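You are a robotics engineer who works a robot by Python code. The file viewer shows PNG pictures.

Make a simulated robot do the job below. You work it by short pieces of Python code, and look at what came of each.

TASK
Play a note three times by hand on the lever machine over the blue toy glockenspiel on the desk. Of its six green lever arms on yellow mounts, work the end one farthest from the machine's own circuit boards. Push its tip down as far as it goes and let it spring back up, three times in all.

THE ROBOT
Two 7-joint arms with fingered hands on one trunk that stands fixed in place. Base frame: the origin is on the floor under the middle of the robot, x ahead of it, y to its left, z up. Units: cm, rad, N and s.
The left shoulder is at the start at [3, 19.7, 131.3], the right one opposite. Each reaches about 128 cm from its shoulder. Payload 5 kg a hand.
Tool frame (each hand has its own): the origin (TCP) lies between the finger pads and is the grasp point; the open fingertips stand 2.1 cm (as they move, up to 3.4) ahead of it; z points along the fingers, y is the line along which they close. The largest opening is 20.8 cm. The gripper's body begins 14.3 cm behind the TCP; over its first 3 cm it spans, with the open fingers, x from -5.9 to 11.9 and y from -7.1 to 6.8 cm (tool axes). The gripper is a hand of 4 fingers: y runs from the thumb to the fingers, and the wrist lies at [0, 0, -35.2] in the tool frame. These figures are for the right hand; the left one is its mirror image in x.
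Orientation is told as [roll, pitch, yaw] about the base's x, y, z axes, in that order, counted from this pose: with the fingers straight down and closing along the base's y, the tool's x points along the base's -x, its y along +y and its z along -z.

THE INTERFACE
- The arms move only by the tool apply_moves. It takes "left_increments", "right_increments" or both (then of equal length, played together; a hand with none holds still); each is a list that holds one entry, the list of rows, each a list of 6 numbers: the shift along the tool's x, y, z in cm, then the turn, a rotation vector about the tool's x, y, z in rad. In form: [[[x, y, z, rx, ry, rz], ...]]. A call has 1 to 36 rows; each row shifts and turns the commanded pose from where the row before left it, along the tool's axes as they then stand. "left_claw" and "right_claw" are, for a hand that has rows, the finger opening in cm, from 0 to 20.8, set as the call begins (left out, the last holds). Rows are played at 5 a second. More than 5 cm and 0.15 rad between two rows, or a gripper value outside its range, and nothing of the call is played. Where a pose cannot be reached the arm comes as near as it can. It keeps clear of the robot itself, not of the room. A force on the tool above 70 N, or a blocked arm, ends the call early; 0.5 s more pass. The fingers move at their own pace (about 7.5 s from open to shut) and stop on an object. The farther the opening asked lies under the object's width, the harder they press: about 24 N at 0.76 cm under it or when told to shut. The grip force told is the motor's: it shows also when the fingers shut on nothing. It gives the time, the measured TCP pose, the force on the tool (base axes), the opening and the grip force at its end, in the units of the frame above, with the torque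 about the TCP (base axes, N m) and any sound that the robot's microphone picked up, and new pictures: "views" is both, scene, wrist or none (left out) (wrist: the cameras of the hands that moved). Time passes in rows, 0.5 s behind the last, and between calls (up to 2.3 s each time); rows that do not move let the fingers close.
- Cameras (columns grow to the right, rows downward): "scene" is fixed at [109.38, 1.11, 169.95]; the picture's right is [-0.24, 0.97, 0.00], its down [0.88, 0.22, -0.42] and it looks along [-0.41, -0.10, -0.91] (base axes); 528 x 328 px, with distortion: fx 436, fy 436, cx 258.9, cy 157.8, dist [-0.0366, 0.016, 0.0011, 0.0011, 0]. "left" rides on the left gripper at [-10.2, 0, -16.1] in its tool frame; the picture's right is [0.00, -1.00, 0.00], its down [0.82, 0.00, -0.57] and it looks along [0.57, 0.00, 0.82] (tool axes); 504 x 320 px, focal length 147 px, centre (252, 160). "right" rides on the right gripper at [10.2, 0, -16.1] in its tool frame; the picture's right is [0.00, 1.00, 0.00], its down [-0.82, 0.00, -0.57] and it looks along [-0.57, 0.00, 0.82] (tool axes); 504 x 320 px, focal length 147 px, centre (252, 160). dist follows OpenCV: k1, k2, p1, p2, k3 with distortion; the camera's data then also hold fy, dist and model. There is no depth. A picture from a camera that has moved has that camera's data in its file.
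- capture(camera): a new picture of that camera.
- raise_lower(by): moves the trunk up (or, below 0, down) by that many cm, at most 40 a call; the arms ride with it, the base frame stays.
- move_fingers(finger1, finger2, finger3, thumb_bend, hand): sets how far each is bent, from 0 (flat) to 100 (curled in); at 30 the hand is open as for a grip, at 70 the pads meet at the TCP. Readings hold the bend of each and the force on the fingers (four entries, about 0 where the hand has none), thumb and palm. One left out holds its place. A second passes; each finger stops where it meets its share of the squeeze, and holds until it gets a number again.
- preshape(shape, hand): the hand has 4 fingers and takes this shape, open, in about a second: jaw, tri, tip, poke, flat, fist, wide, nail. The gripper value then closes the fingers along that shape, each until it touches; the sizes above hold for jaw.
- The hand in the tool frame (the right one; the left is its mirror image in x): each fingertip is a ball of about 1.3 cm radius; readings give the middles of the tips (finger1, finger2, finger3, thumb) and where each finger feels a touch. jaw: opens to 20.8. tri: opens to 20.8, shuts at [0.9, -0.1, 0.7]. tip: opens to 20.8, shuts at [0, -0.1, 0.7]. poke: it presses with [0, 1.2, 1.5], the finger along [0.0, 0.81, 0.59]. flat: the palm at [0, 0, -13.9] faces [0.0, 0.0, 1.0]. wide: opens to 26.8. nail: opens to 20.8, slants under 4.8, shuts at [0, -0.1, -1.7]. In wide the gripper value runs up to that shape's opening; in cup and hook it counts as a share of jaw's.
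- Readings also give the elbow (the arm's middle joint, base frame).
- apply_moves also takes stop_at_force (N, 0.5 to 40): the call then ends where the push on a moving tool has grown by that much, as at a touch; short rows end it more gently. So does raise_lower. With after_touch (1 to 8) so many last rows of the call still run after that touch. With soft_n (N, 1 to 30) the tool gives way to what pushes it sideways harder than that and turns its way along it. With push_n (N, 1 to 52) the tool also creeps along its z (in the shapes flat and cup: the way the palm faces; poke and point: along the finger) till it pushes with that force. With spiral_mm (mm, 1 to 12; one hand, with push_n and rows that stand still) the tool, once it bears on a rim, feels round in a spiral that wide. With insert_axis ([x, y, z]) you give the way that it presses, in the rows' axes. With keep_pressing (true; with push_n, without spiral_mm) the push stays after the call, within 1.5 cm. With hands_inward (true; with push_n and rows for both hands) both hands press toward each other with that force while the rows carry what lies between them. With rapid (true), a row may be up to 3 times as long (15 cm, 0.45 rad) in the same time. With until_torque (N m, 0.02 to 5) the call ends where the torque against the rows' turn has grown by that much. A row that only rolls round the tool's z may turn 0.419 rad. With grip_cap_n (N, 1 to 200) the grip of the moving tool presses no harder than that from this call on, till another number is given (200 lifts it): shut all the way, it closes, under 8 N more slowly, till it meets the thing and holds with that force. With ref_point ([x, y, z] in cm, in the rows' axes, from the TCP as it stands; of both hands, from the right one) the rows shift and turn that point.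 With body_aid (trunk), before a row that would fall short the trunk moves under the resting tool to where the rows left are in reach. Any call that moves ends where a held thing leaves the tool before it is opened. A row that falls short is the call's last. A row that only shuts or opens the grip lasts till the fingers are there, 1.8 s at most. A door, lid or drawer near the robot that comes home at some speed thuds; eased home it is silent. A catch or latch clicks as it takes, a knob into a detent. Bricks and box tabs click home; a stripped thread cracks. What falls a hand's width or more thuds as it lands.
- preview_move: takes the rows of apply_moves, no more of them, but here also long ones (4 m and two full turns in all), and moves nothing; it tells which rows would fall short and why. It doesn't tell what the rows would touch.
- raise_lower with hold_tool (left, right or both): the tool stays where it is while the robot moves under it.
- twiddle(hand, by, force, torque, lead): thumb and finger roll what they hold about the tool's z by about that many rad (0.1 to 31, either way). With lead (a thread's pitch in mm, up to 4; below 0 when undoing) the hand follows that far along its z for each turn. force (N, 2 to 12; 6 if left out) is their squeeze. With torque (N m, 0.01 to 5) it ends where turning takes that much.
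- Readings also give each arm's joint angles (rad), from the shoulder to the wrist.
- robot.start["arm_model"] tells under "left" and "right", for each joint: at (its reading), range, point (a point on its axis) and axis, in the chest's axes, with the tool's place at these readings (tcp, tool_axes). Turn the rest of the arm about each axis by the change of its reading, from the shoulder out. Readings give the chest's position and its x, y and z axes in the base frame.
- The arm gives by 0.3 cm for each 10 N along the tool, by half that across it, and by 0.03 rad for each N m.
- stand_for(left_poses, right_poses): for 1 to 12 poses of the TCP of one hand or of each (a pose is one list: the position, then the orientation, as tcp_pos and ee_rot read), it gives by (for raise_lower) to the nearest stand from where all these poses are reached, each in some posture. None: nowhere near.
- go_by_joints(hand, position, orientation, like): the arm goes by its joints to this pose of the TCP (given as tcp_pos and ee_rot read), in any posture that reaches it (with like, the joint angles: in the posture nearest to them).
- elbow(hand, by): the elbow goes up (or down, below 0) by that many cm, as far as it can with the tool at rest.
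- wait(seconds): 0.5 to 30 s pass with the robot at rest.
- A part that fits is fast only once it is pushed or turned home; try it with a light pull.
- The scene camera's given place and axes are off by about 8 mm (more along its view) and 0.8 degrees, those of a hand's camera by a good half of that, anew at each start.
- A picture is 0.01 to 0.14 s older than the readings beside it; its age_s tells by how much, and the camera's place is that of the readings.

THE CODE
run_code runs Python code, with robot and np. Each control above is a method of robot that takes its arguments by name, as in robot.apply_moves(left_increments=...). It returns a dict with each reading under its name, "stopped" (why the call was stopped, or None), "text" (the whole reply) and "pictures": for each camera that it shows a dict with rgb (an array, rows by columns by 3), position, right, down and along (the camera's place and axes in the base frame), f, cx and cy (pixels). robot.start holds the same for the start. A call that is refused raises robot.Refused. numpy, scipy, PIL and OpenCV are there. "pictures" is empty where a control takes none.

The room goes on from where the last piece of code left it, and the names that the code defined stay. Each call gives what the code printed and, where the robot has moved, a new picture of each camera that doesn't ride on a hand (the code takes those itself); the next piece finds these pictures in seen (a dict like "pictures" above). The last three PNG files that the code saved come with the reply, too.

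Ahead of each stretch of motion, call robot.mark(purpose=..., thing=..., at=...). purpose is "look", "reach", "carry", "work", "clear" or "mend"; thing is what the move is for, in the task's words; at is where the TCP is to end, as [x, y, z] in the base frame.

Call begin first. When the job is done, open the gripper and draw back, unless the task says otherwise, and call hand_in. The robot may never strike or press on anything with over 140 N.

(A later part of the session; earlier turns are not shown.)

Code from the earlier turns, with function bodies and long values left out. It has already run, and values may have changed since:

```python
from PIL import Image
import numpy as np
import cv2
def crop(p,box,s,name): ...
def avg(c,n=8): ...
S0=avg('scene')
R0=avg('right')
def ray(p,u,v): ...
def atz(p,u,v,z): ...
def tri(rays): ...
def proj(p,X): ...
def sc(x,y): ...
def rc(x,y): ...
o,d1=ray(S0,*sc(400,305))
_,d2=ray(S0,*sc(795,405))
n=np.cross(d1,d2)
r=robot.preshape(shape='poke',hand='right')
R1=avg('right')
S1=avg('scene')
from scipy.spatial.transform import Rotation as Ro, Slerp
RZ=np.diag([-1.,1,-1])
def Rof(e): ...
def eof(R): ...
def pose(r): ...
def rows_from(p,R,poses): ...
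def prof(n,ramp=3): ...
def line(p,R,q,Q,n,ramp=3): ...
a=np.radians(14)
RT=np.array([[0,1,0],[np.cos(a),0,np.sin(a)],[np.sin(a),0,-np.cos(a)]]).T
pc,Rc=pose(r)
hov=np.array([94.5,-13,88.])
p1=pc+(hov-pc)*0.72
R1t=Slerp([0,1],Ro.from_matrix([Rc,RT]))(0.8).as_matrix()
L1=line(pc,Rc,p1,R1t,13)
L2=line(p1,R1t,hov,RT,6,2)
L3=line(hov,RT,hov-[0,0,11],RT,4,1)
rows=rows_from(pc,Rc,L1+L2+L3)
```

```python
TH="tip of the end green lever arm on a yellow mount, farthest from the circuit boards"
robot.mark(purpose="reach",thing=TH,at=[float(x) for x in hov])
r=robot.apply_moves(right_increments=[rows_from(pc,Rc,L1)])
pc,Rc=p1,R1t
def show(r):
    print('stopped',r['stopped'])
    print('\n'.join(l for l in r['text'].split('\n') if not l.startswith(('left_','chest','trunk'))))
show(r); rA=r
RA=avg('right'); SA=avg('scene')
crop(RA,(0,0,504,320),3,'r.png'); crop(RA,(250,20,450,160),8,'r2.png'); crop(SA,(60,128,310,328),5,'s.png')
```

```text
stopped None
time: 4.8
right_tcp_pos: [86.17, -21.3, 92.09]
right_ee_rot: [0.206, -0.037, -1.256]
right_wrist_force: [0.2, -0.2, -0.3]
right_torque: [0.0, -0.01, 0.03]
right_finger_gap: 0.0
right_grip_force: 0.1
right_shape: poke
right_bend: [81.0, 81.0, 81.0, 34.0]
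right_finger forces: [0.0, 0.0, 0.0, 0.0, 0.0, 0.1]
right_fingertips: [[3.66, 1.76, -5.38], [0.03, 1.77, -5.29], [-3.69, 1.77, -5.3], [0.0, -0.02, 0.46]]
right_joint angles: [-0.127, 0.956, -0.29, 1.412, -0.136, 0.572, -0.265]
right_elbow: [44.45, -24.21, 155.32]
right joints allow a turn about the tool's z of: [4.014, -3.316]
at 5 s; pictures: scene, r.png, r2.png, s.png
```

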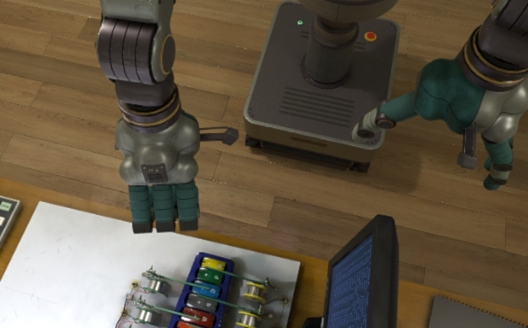

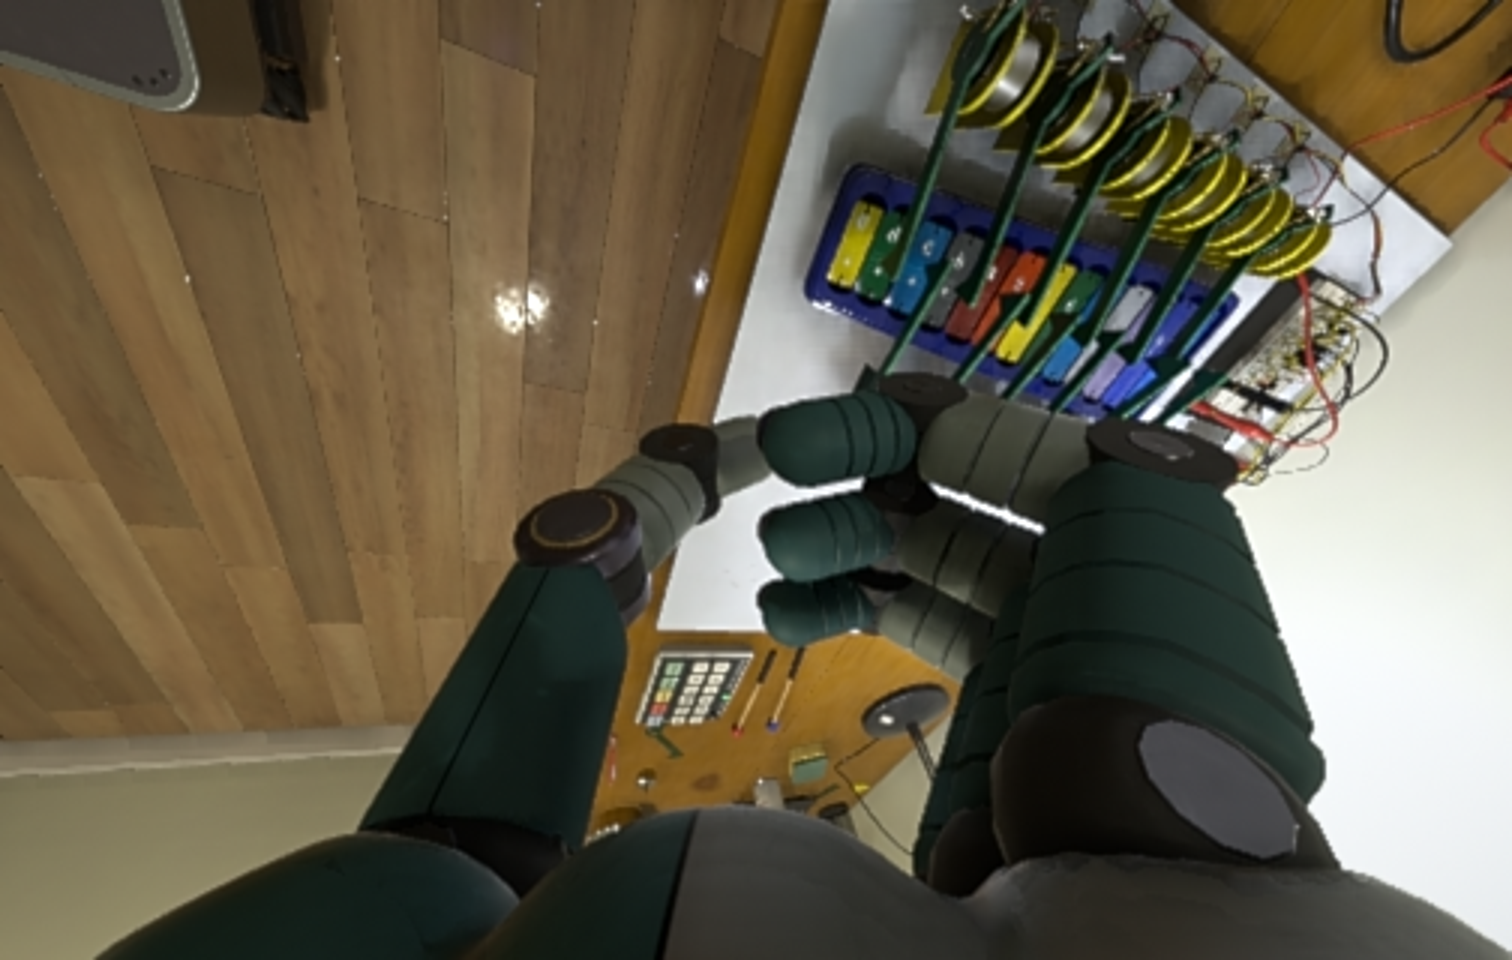

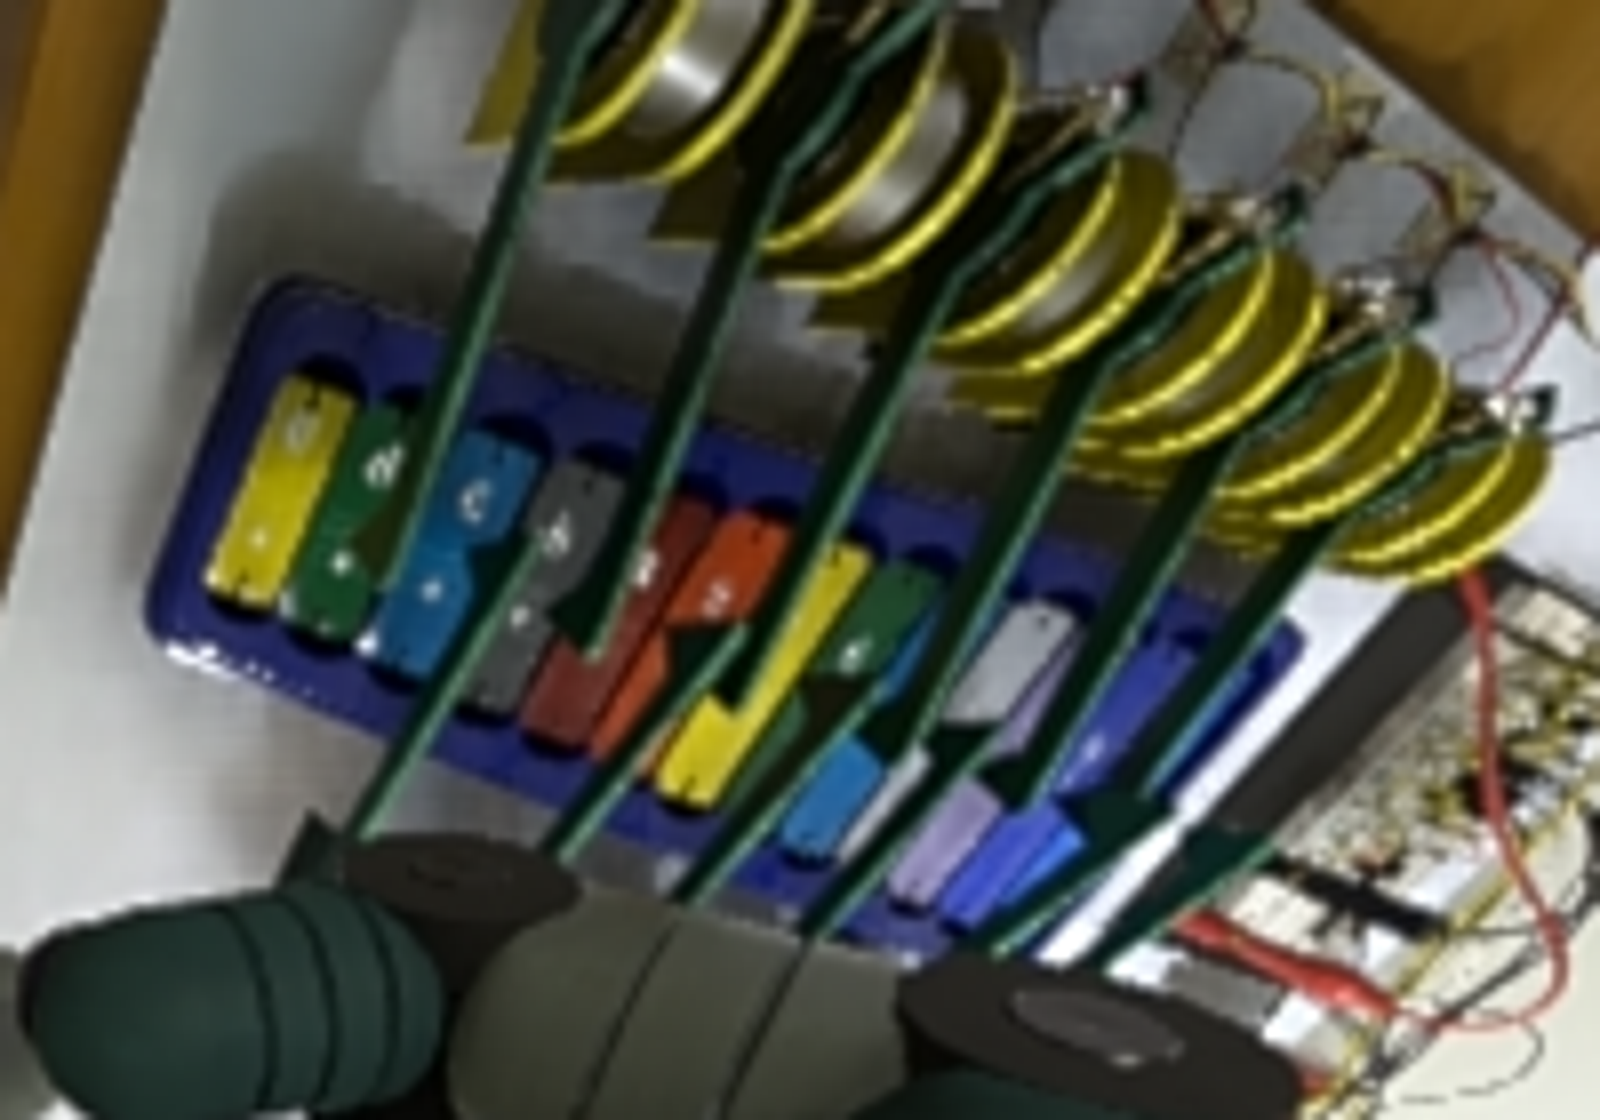

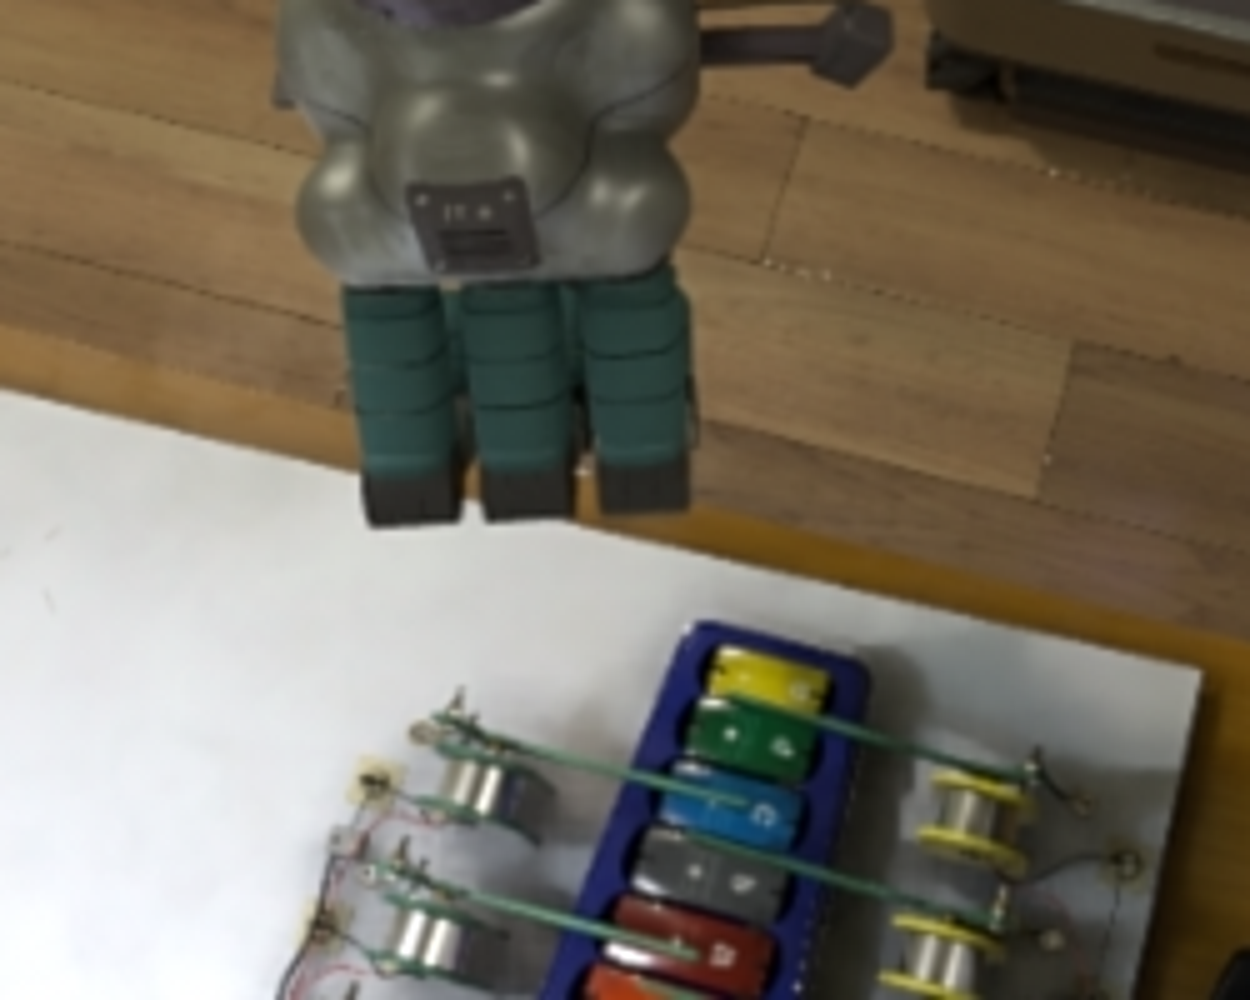

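```python
def ac(x,y): return 250+x/8-0.5,20+y/8-0.5
def f3(x,y): return x/3-0.5,y/3-0.5
pairs={'tip':((768,237),(388,586)),'ntip':((797,405),(533,540)),'2tip':((697,460),(593,657)),'4tip':((718,648),(742,628)),
'ydot':((790,207),(259,539)),'gdot':((768,293),(341,563)),'graydot':((711,513),(519,613)),'e':((878,225),(298,428)),'d':((850,318),(381,468)),'c':((820,425),(473,500)),'b':((788,532),(556,535))}
for k,(s,q) in pairs.items():
    x,e=tri([ray(S0,*sc(*s)),ray(RA,*ac(*q))]); print(k,x.round(2),np.round(e,2))
print('corner',tri([ray(R0,*f3(646,506)),ray(RA,*f3(657,630))]))
print(RA['position'])
crop(RA,(280,55,340,110),18,'r2.png')
```

```text
tip [ 95.29 -13.61  80.99] [0.11 0.11]
ntip [ 98.95 -11.8   80.01] [0.05 0.05]
2tip [100.98 -13.59  81.53] [0.05 0.05]
4tip [105.01 -11.91  81.01] [0.07 0.07]
ydot [ 93.73 -13.89  76.84] [0.05 0.05]
gdot [ 96.05 -13.77  77.03] [0.04 0.04]
graydot [101.71 -13.53  77.02] [0.02 0.02]
e [ 93.62 -11.43  76.87] [0. 0.]
d [ 96.12 -11.53  76.84] [0.04 0.04]
c [ 98.92 -11.48  76.89] [0. 0.]
b [101.67 -11.52  76.93] [0. 0.]
corner (array([ 89.38902964, -57.19952795,  74.53470121]), [np.float64(0.21506041401126233), np.float64(0.21506041401124246)])
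[ 79.91 -12.14 107.56]
at 5 s; pictures: r2.png
```

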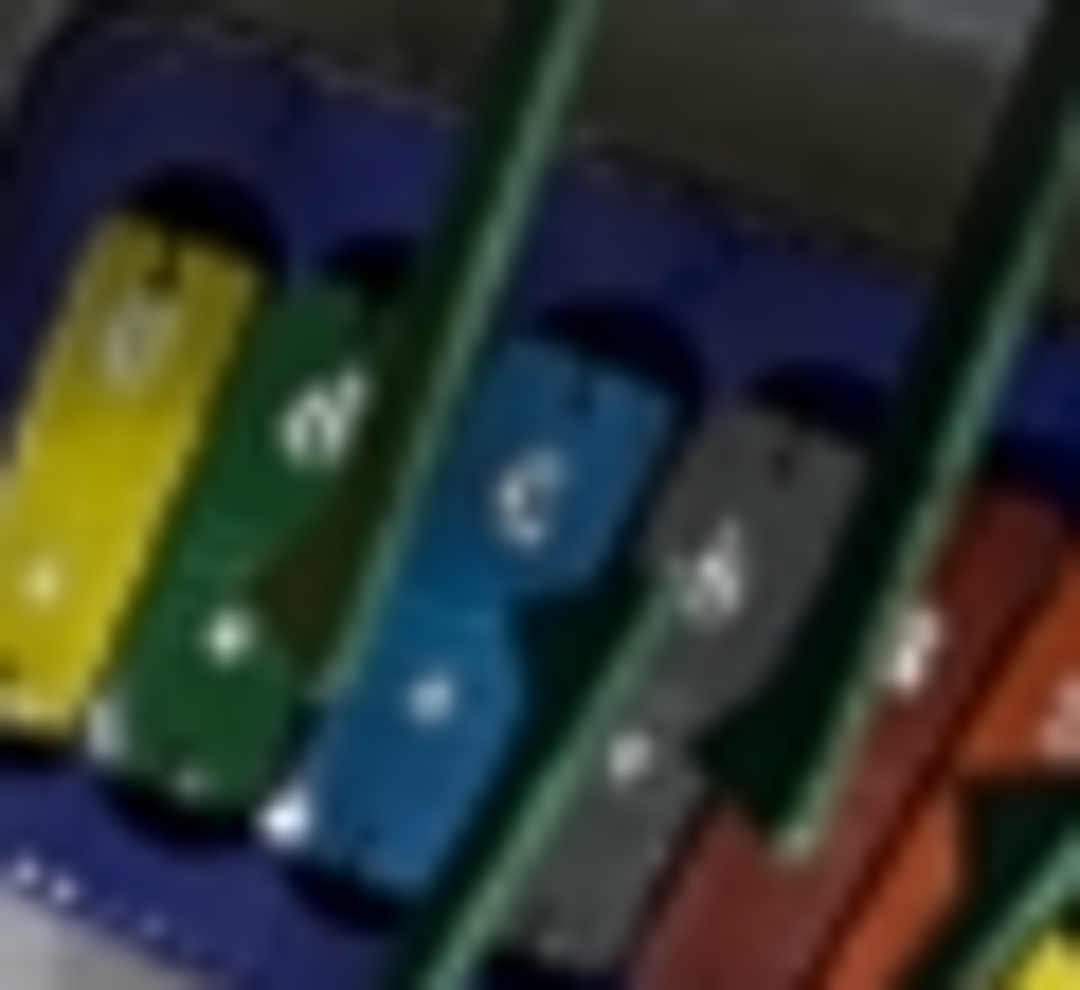

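```python
hov=np.array([95.3,-12.9,86.8])
robot.mark(purpose="reach",thing=TH,at=[float(x) for x in hov])
r=robot.apply_moves(right_increments=[rows_from(pc,Rc,line(pc,Rc,hov,RT,7,2))])
pc,Rc=hov.copy(),RT
show(r); rB=r
RB=avg('right'); SB=avg('scene')
crop(RB,(0,0,504,320),3,'r.png'); crop(RB,(200,50,330,180),9,'r2.png'); crop(SB,(60,128,310,328),5,'s.png')
print(RB['position'],proj(RB,[95.29,-13.61,80.99]),proj(RB,[95.29,-7,80.99]),proj(RB,[93.62,-11.43,76.87]))
```

```text
stopped None
time: 7.6
right_tcp_pos: [95.14, -12.88, 86.85]
right_ee_rot: [0.245, -0.004, -1.57]
right_wrist_force: [-0.3, -0.5, -0.3]
right_torque: [0.03, -0.04, 0.02]
right_finger_gap: 0.0
right_grip_force: 0.2
right_shape: poke
right_bend: [81.0, 81.0, 81.0, 34.0]
right_finger forces: [0.0, 0.1, 0.0, 0.0, 0.1, 0.1]
right_fingertips: [[3.66, 1.76, -5.38], [0.03, 1.77, -5.29], [-3.69, 1.77, -5.3], [0.0, -0.02, 0.46]]
right_joint angles: [-0.218, 1.236, -0.375, 1.054, -0.031, 0.656, 0.105]
right_elbow: [48.99, -15.87, 145.3]
right joints allow a turn about the tool's z of: [3.316, -3.491]
[ 91.41  -2.64 102.47] [243.34578595 138.31440592] [241.61673335  95.07260898] [228.94058657 117.79539437]
at 8 s; pictures: scene, r.png, r2.png, s.png
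```

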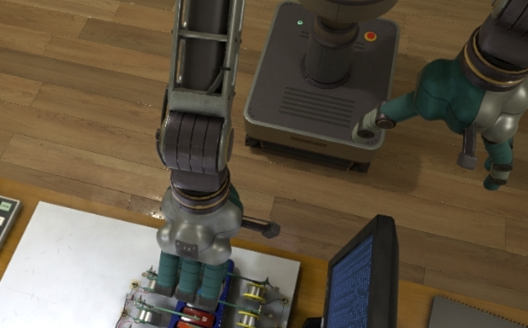

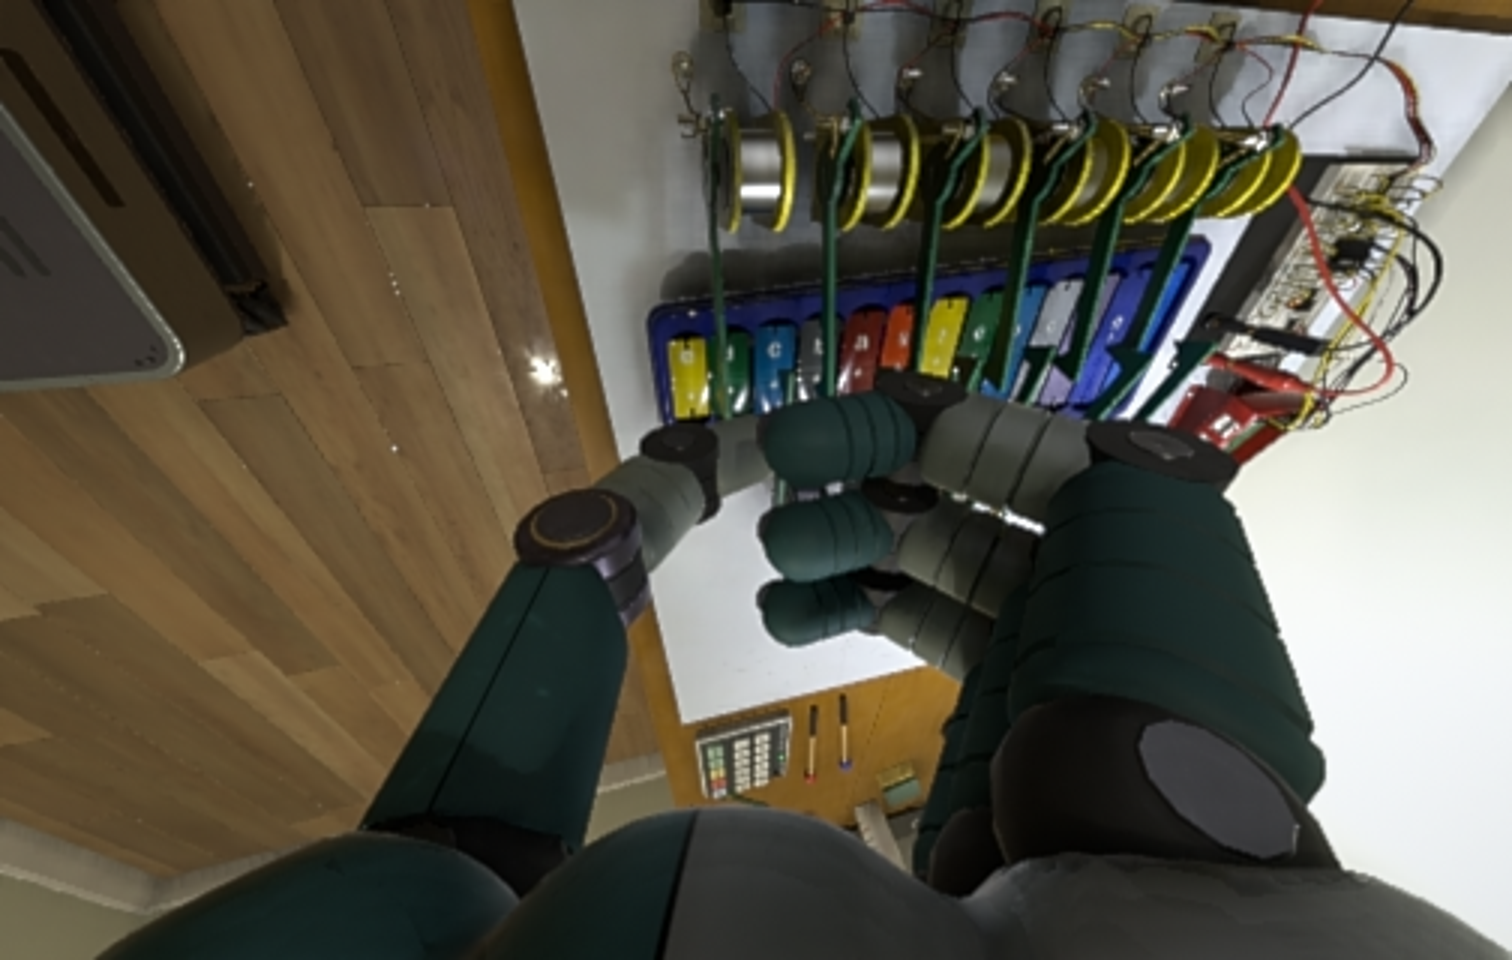

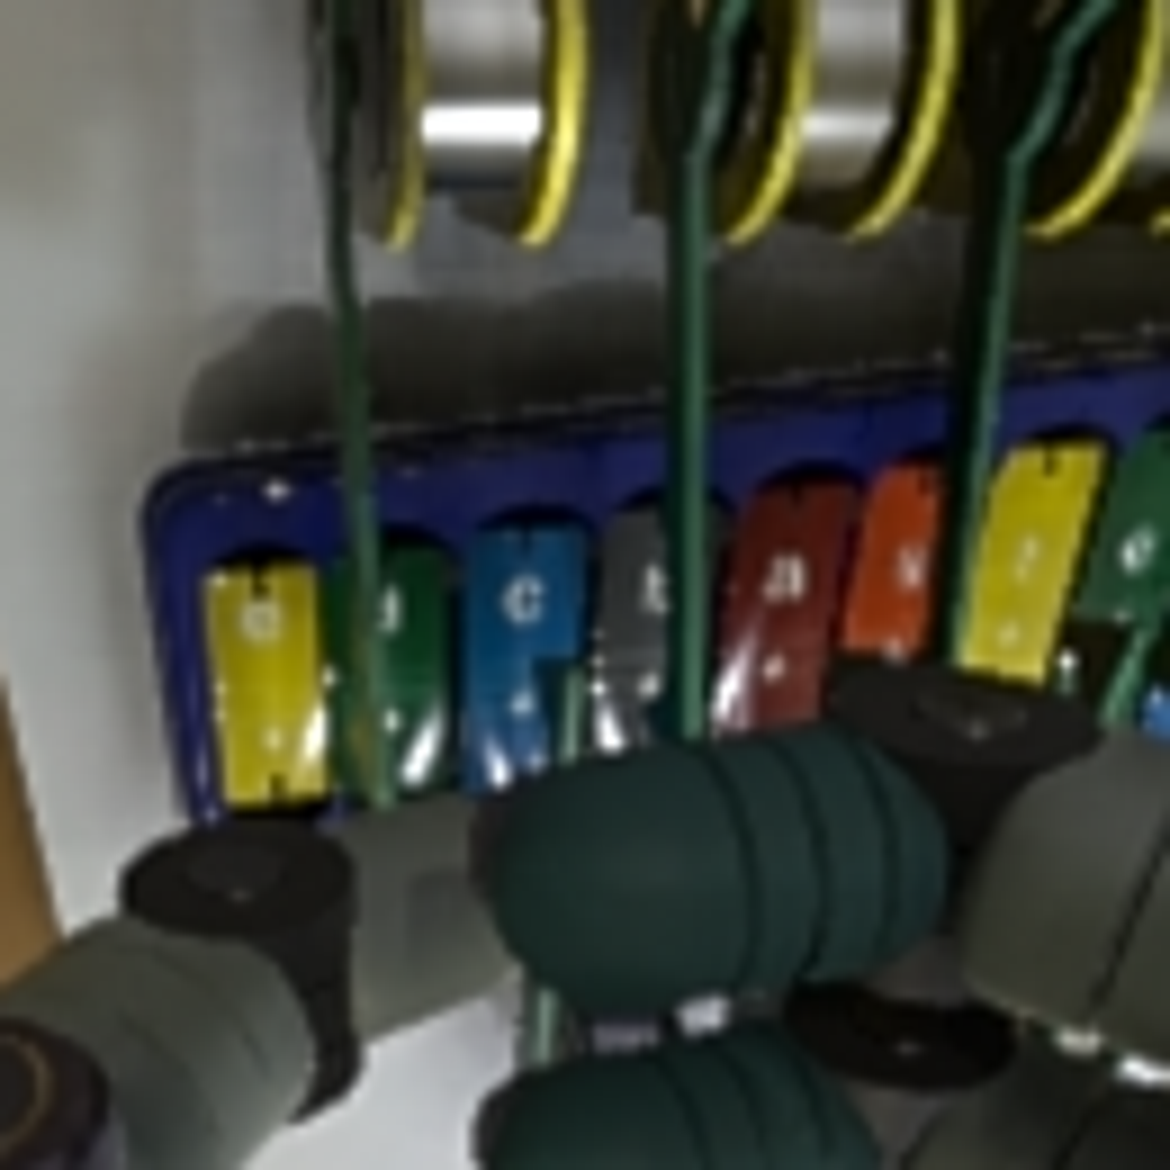

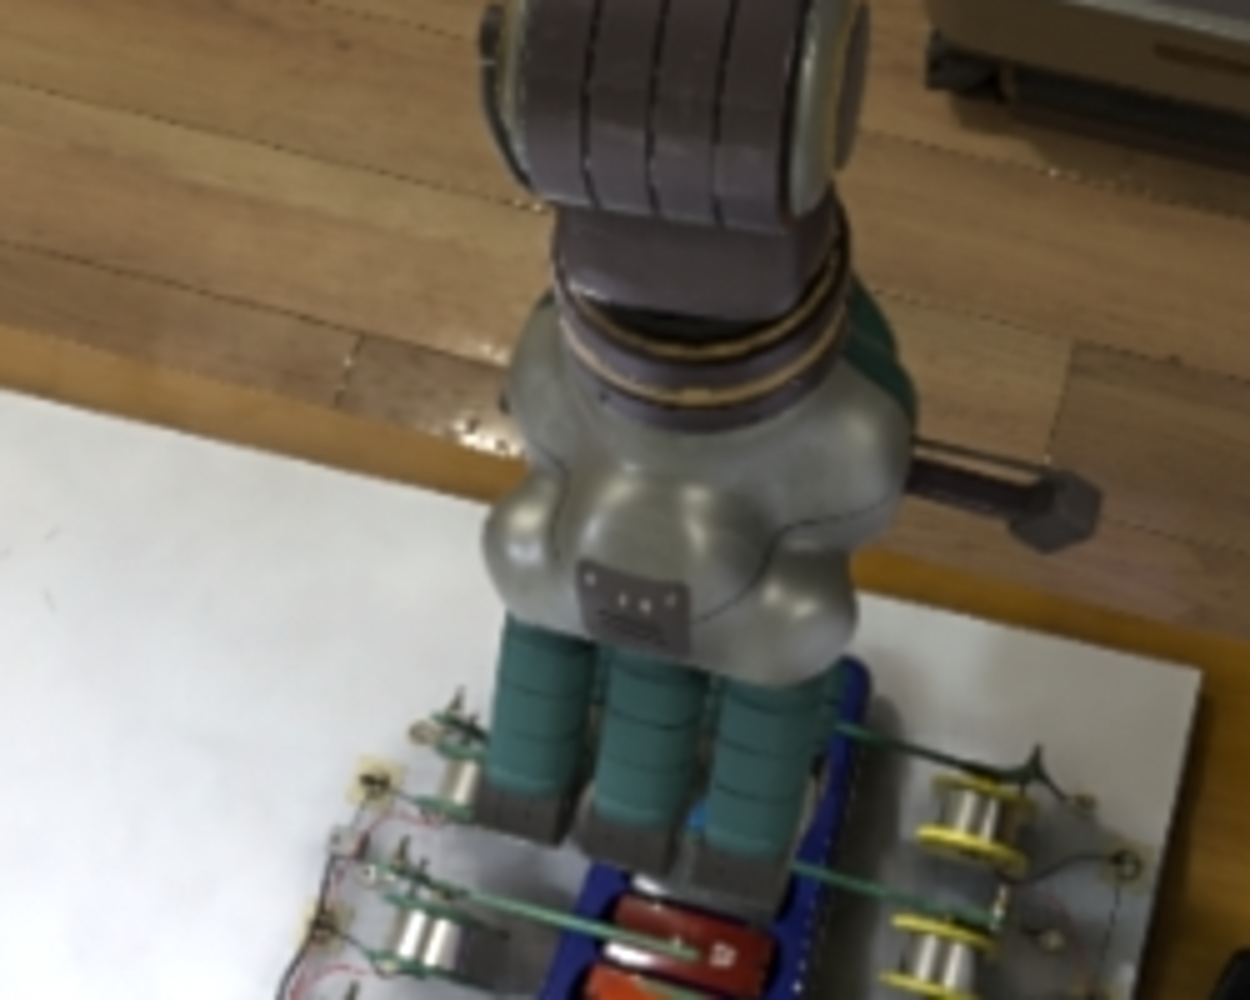

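```python
def bc(x,y): return 200+x/9-0.5,50+y/9-0.5
prs={'ntip':((533,540),(575,668)),'e':((298,428),(260,622)),'c':((473,500),(522,602)),'ydot':((259,539),(275,738)),'gdot':((341,563),(392,722)),'tip':((388,586),(383,808)),'4tip':((742,628),None)}
for k,(q,w) in prs.items():
    if w is None: continue
    x,e=tri([ray(RA,*ac(*q)),ray(RB,*bc(*w))]); print(k,x.round(2),np.round(e,2))
o,d1=ray(RB,*bc(383,790)); _,d2=ray(RB,*bc(352,350)); n=np.cross(d1,d2)
for uv in [(388,586),(440,420),(500,240),(548,105)]:
    o2,d=ray(RA,*ac(*uv)); t=((o-o2)@n)/(d@n); print('lever top',(o2+t*d).round(2))
p,R=pose(rB)
im=np.array(Image.fromarray(RB['rgb']).crop((200,100,330,230)).resize((1170,1170),Image.BICUBIC))
for t in rB['right_fingertips']:
    X=p+R@np.array(t); u,v=proj(RB,X); dep=(X-RB['position'])@RB['along']
    cv2.circle(im,(int((u+.5-200)*9),int((v+.5-100)*9)),int(1.3/dep*147.3*9),(255,0,0),2); print(X.round(2))
Image.fromarray(im).save('r2.png')
```

```text
ntip [ 98.96 -11.85  80.01] [0. 0.]
e [ 93.48 -11.45  77.2 ] [0.01 0.01]
c [ 98.72 -11.49  77.22] [0.01 0.01]
ydot [ 93.58 -13.9   77.15] [0.02 0.02]
gdot [ 96.   -13.81  77.14] [0. 0.]
tip [ 95.07 -13.65  81.3 ] [0.07 0.07]
lever top [ 95.01 -13.68  81.51]
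lever top [ 95.11 -10.41  80.42]
lever top [95.17 -7.1  79.52]
lever top [95.2  -4.8  79.05]
[95.54 -9.2  92.48]
[ 95.57 -12.83  92.41]
[ 95.57 -16.55  92.44]
[ 95.23 -12.88  86.4 ]
at 8 s; pictures: r2.png
```

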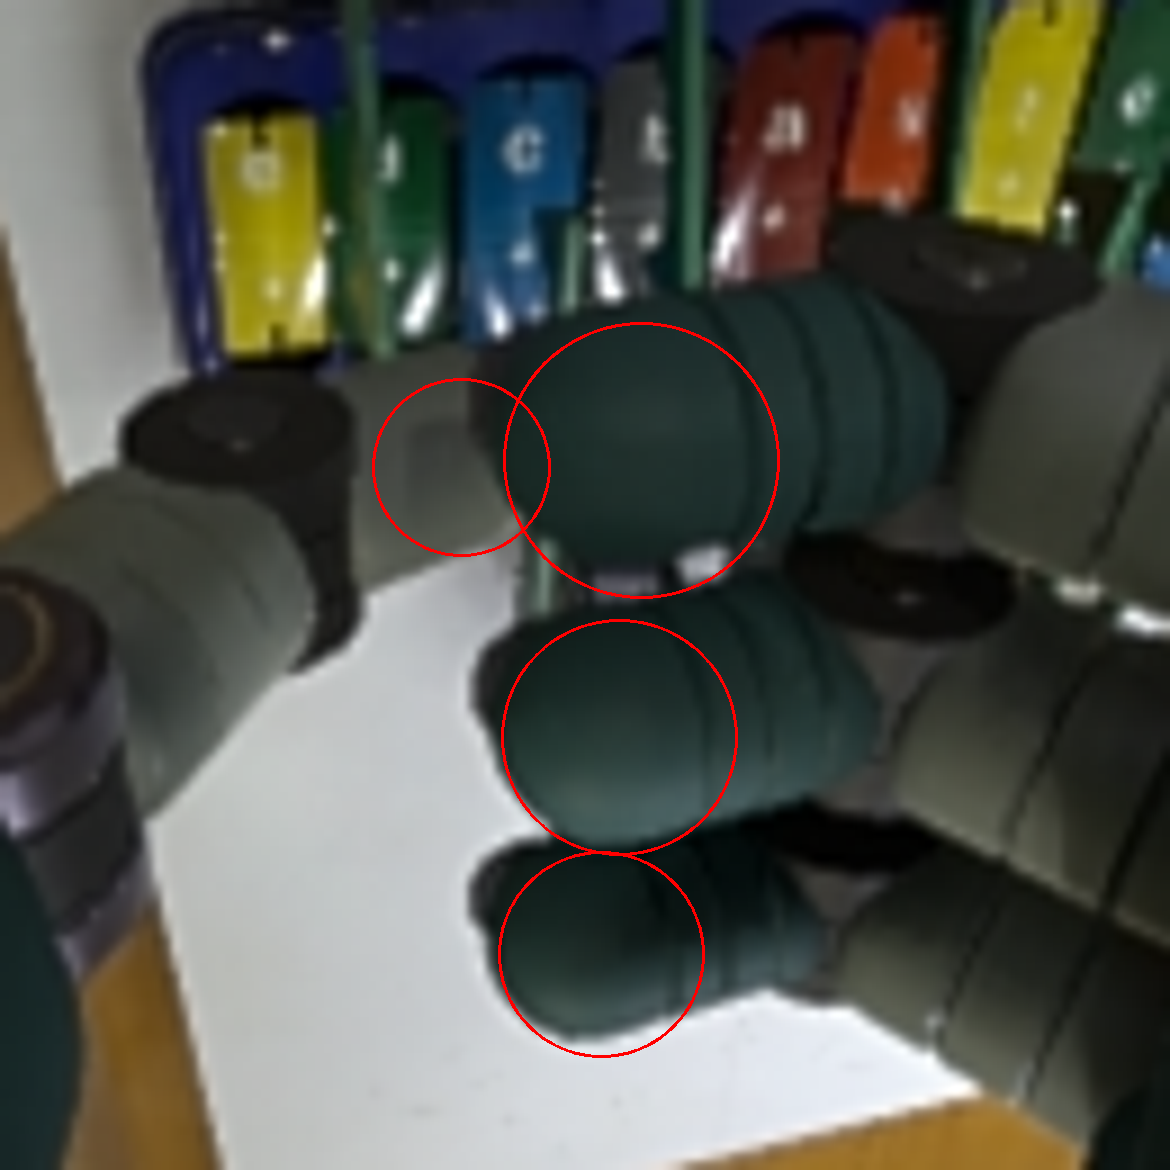

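```python
def vrows(dzs): return [[float(x) for x in RT.T@np.array([0,0,dz])]+[0.,0.,0.] for dz in dzs]
robot.mark(purpose="work",thing=TH,at=[95.3,-12.9,80.5])
dz=[-0.5]*7+[-0.4]*4+[-0.3]*2+[-0.2]*10
r=robot.apply_moves(right_increments=[vrows(dz)],stop_at_force=4,views='both')
show(r); rP1=r
RP1=r['pictures']['right']
crop(RP1,(0,0,504,320),3,'r.png'); crop(RP1,(180,0,340,190),6,'r2.png')
```

```text
stopped stopped in row 12 (right hand): the force on the tool changed by as much as was asked; the commanded pose now lies on the row's line, as far along as the tool got
time: 10.6
right_tcp_pos: [95.2, -12.86, 82.26]
right_ee_rot: [0.245, -0.004, -1.57]
right_wrist_force: [0.9, 0.2, 1.4]
right_torque: [-0.02, -0.03, -0.01]
right_finger_gap: 0.0
right_grip_force: 0.1
right_shape: poke
right_bend: [81.0, 81.0, 81.0, 34.0]
right_finger forces: [0.0, 0.0, 0.0, 0.0, 1.8, 0.0]
right_fingertips: [[3.66, 1.76, -5.38], [0.03, 1.77, -5.29], [-3.69, 1.77, -5.3], [-0.02, 0.03, 0.59]]
right_touch: [-, -, -, [-0.13, -0.35, 1.99]]
right_joint angles: [-0.19, 1.306, -0.368, 1.011, -0.031, 0.627, 0.106]
right_elbow: [49.73, -15.81, 141.68]
right joints allow a turn about the tool's z of: [3.316, -3.491]
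heard: thud
stopped in row 12 (right hand): the force on the tool changed by as much as was asked; the commanded pose now lies on the row's line, as far along as the tool got
at 11 s; pictures: scene, r.png, r2.png
```

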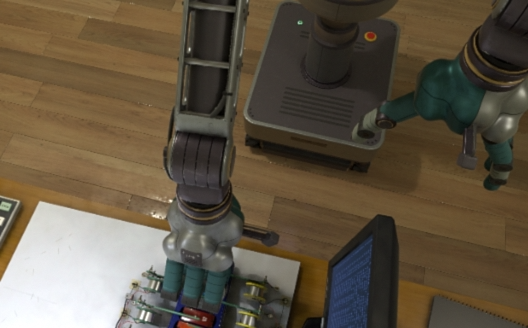

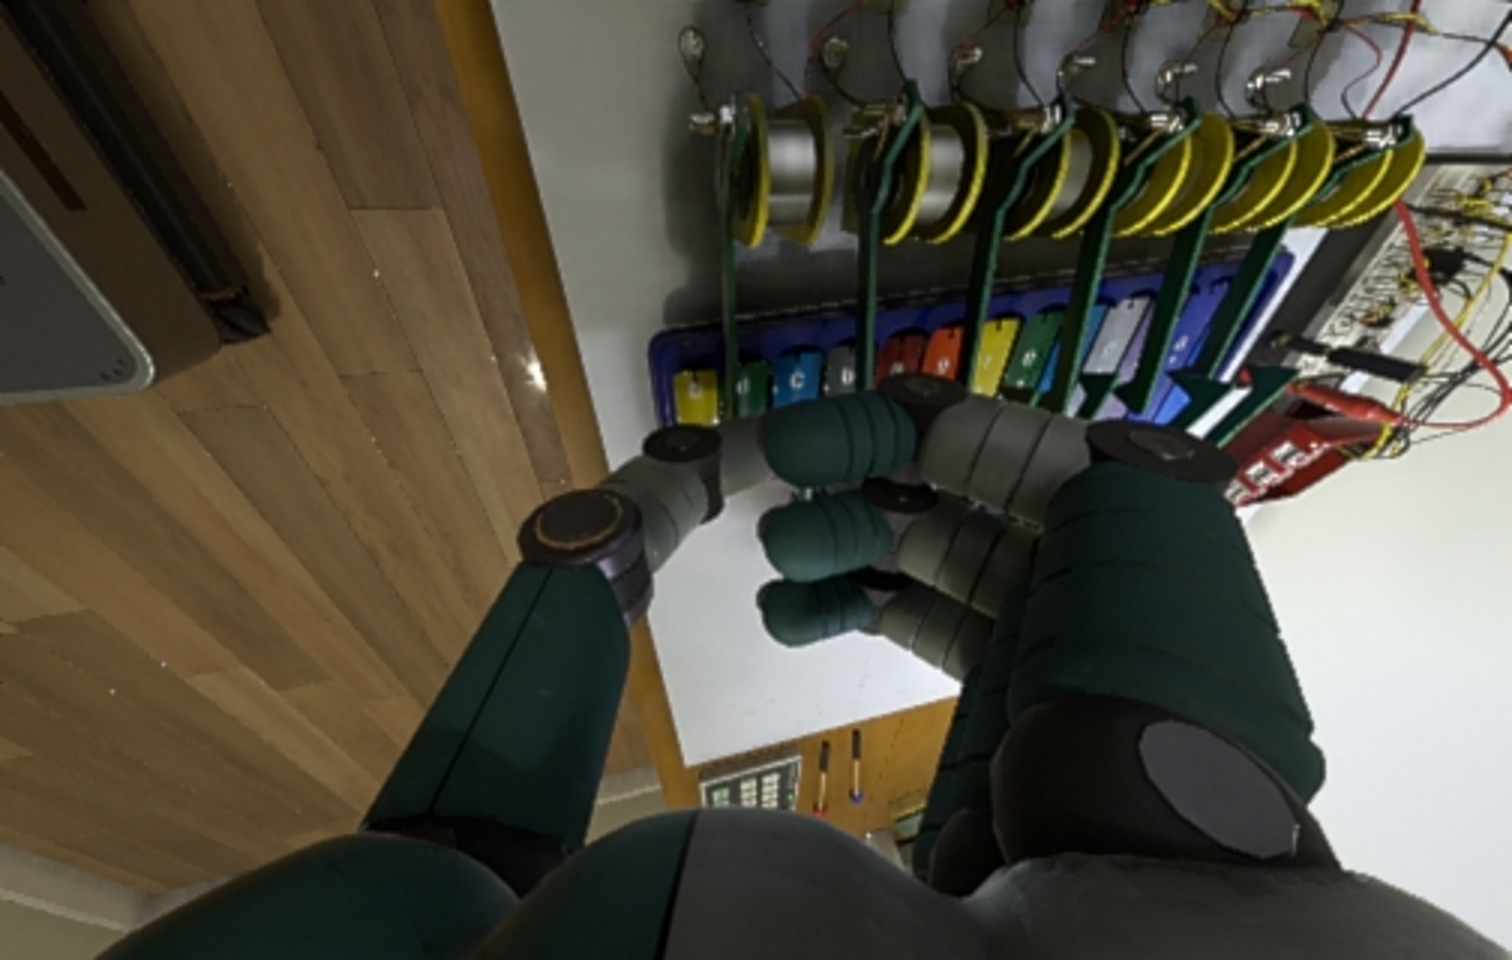

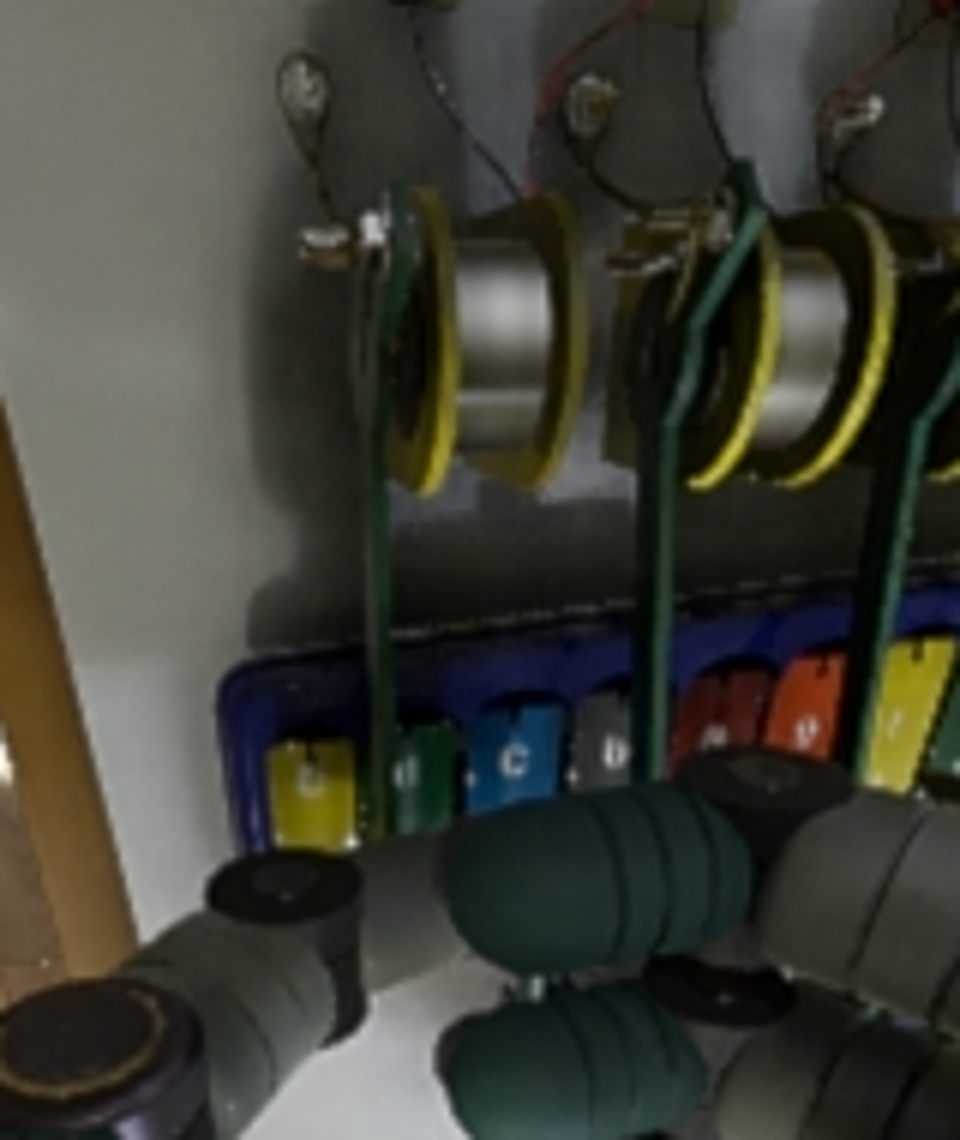

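```python
def atx(p,u,v,x):
    o,d=ray(p,u,v); return o+d*(x-o[0])/d[0]
def a2(x,y): return 280+x/18-0.5,55+y/18-0.5
print('rest: top',atx(RA,*a2(315,700),95.07).round(2),'hammer',atx(RA,*a2(250,582),94.92).round(2))
print('neigh: top',atx(RA,*a2(665,590),98.96).round(2),'hammer',atx(RA,*a2(505,600),98.8).round(2))
print('2nd: top',atx(RA,*a2(793,860),100.9).round(2),'hammer',atx(RA,*a2(692,752),100.75).round(2))
RC=avg('right'); SC=avg('scene')
rr=robot.capture(camera='right'); show(rr)
A=Image.fromarray(SB['rgb']).crop((215,255,295,325)).resize((800,700),Image.BICUBIC)
B=Image.fromarray(SC['rgb']).crop((215,255,295,325)).resize((800,700),Image.BICUBIC)
Image.fromarray(np.hstack([A,B])).save('s.png')
im=np.array(Image.fromarray(np.clip(RC['rgb']*1.6,0,255).astype(np.uint8)).crop((200,10,330,160)).resize((1040,1200),Image.BICUBIC))
for X in [[95.01,-13.68,81.51],[95.11,-10.41,80.42],[95.17,-7.1,79.52],[95.2,-4.8,79.05],[93.48,-11.45,77.2],[98.72,-11.49,77.22]]:
    u,v=proj(RC,X); cv2.circle(im,(int((u+.5-200)*8),int((v+.5-10)*8)),4,(255,0,0),-1)
Image.fromarray(im).save('r2.png')
```

```text
rest: top [ 95.07 -13.85  81.17] hammer [ 94.92 -13.15  79.16]
neigh: top [ 98.96 -11.87  80.15] hammer [ 98.8  -12.5   77.67]
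2nd: top [100.9  -13.74  81.71] hammer [100.75 -13.21  79.46]
stopped None
taken
at 11 s; pictures: s.png, r2.png
```

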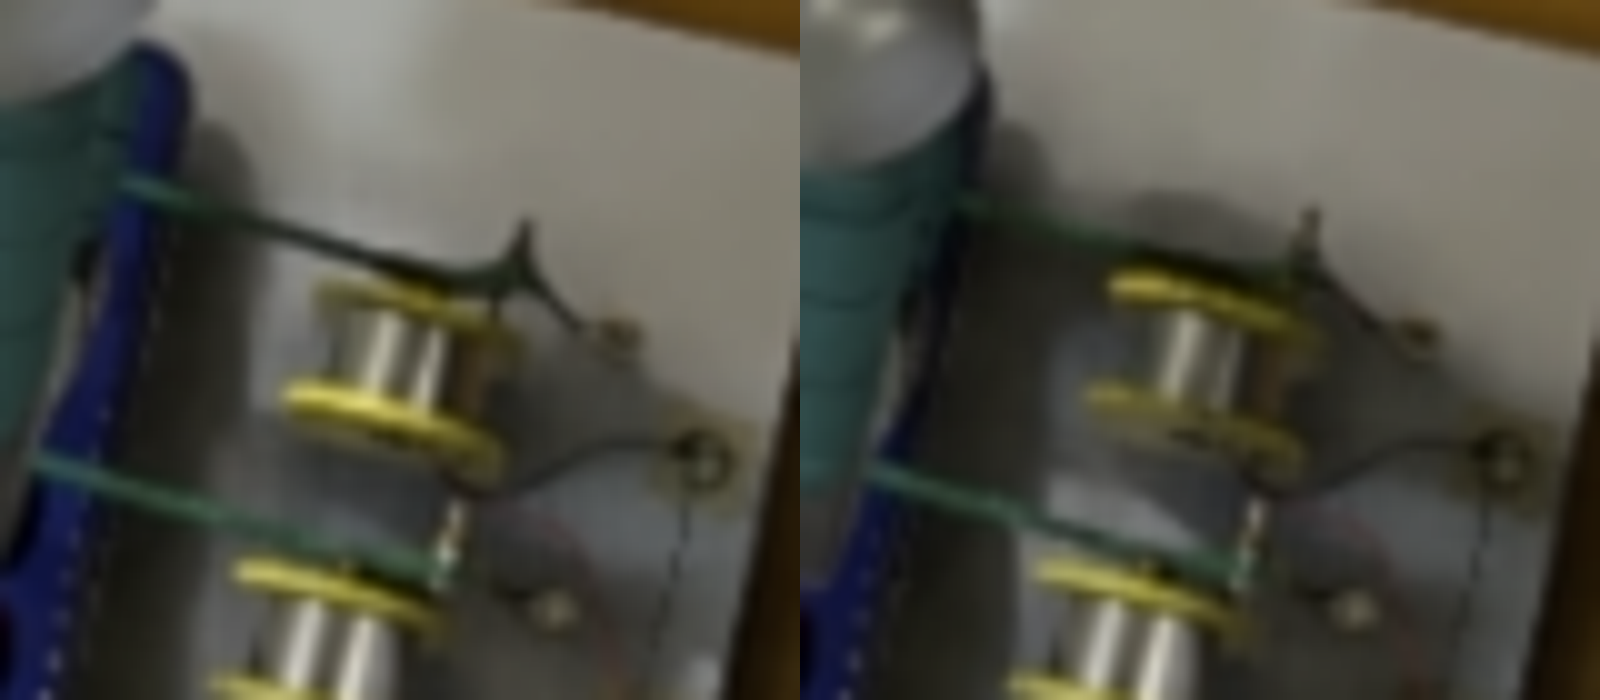

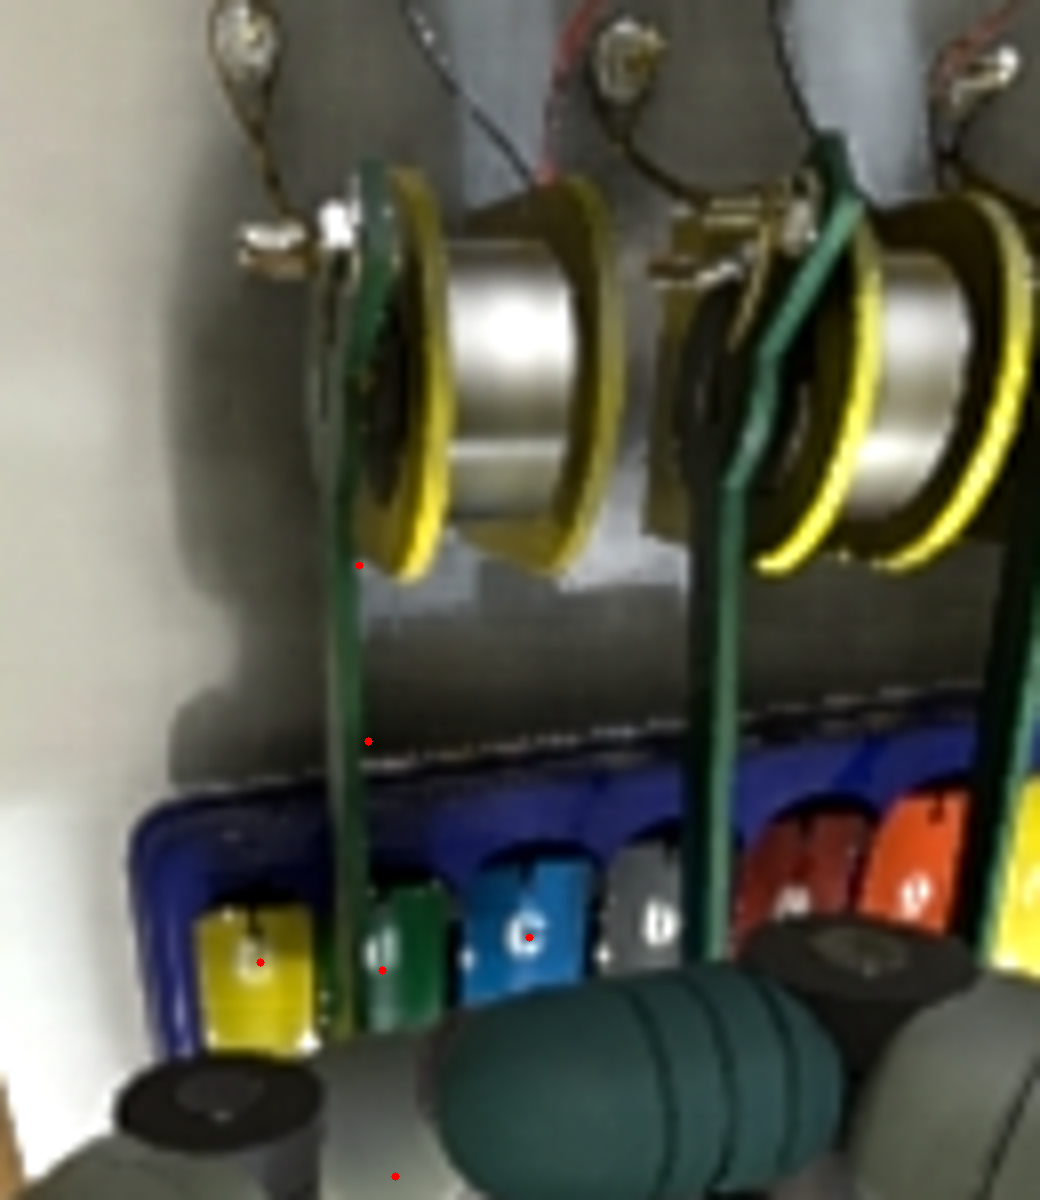

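```python
robot.mark(purpose="work",thing=TH,at=[95.3,-12.9,81.5])
r=robot.apply_moves(right_increments=[vrows([-0.1]*15)],stop_at_force=5,views='both')
show(r); rP1b=r
RD=avg('right'); SD=avg('scene')
def ov(P_):
    im=np.array(Image.fromarray(np.clip(P_['rgb']*1.6,0,255).astype(np.uint8)).crop((210,10,310,160)).resize((800,1200),Image.BICUBIC))
    for X in [[95.01,-13.68,81.51],[95.11,-10.41,80.42],[95.17,-7.1,79.52],[95.2,-4.8,79.05],[93.48,-11.45,77.2],[98.72,-11.49,77.22]]:
        u,v=proj(P_,X); cv2.circle(im,(int((u+.5-210)*8),int((v+.5-10)*8)),4,(255,0,0),-1)
    return im
Image.fromarray(np.hstack([ov(RC),ov(RD)])).save('r2.png')
p,R=pose(r); print(r.get('right_touch'))
```

```text
stopped stopped in row 5 (right hand): the force on the tool changed by as much as was asked; the commanded pose now lies on the row's line, as far along as the tool got
time: 12.1
right_tcp_pos: [95.34, -12.88, 82.22]
right_ee_rot: [0.245, -0.004, -1.57]
right_wrist_force: [0.8, -0.4, 3.5]
right_torque: [-0.01, -0.04, 0.0]
right_finger_gap: 0.0
right_grip_force: 0.0
right_shape: poke
right_bend: [81.0, 81.0, 81.0, 34.0]
right_finger forces: [0.0, 0.0, 0.0, 0.0, 3.8, 0.0]
right_fingertips: [[3.66, 1.76, -5.38], [0.03, 1.77, -5.29], [-3.69, 1.77, -5.3], [0.01, 0.04, 0.58]]
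right_touch: [-, -, -, [-0.15, -0.47, 2.01]]
right_joint angles: [-0.19, 1.307, -0.37, 1.007, -0.031, 0.628, 0.108]
right_elbow: [49.73, -15.81, 141.68]
right joints allow a turn about the tool's z of: [3.316, -3.491]
stopped in row 5 (right hand): the force on the tool changed by as much as was asked; the commanded pose now lies on the row's line, as far along as the tool got
[None, None, None, [-0.15, -0.47, 2.01]]
at 12 s; pictures: scene, r2.png
```

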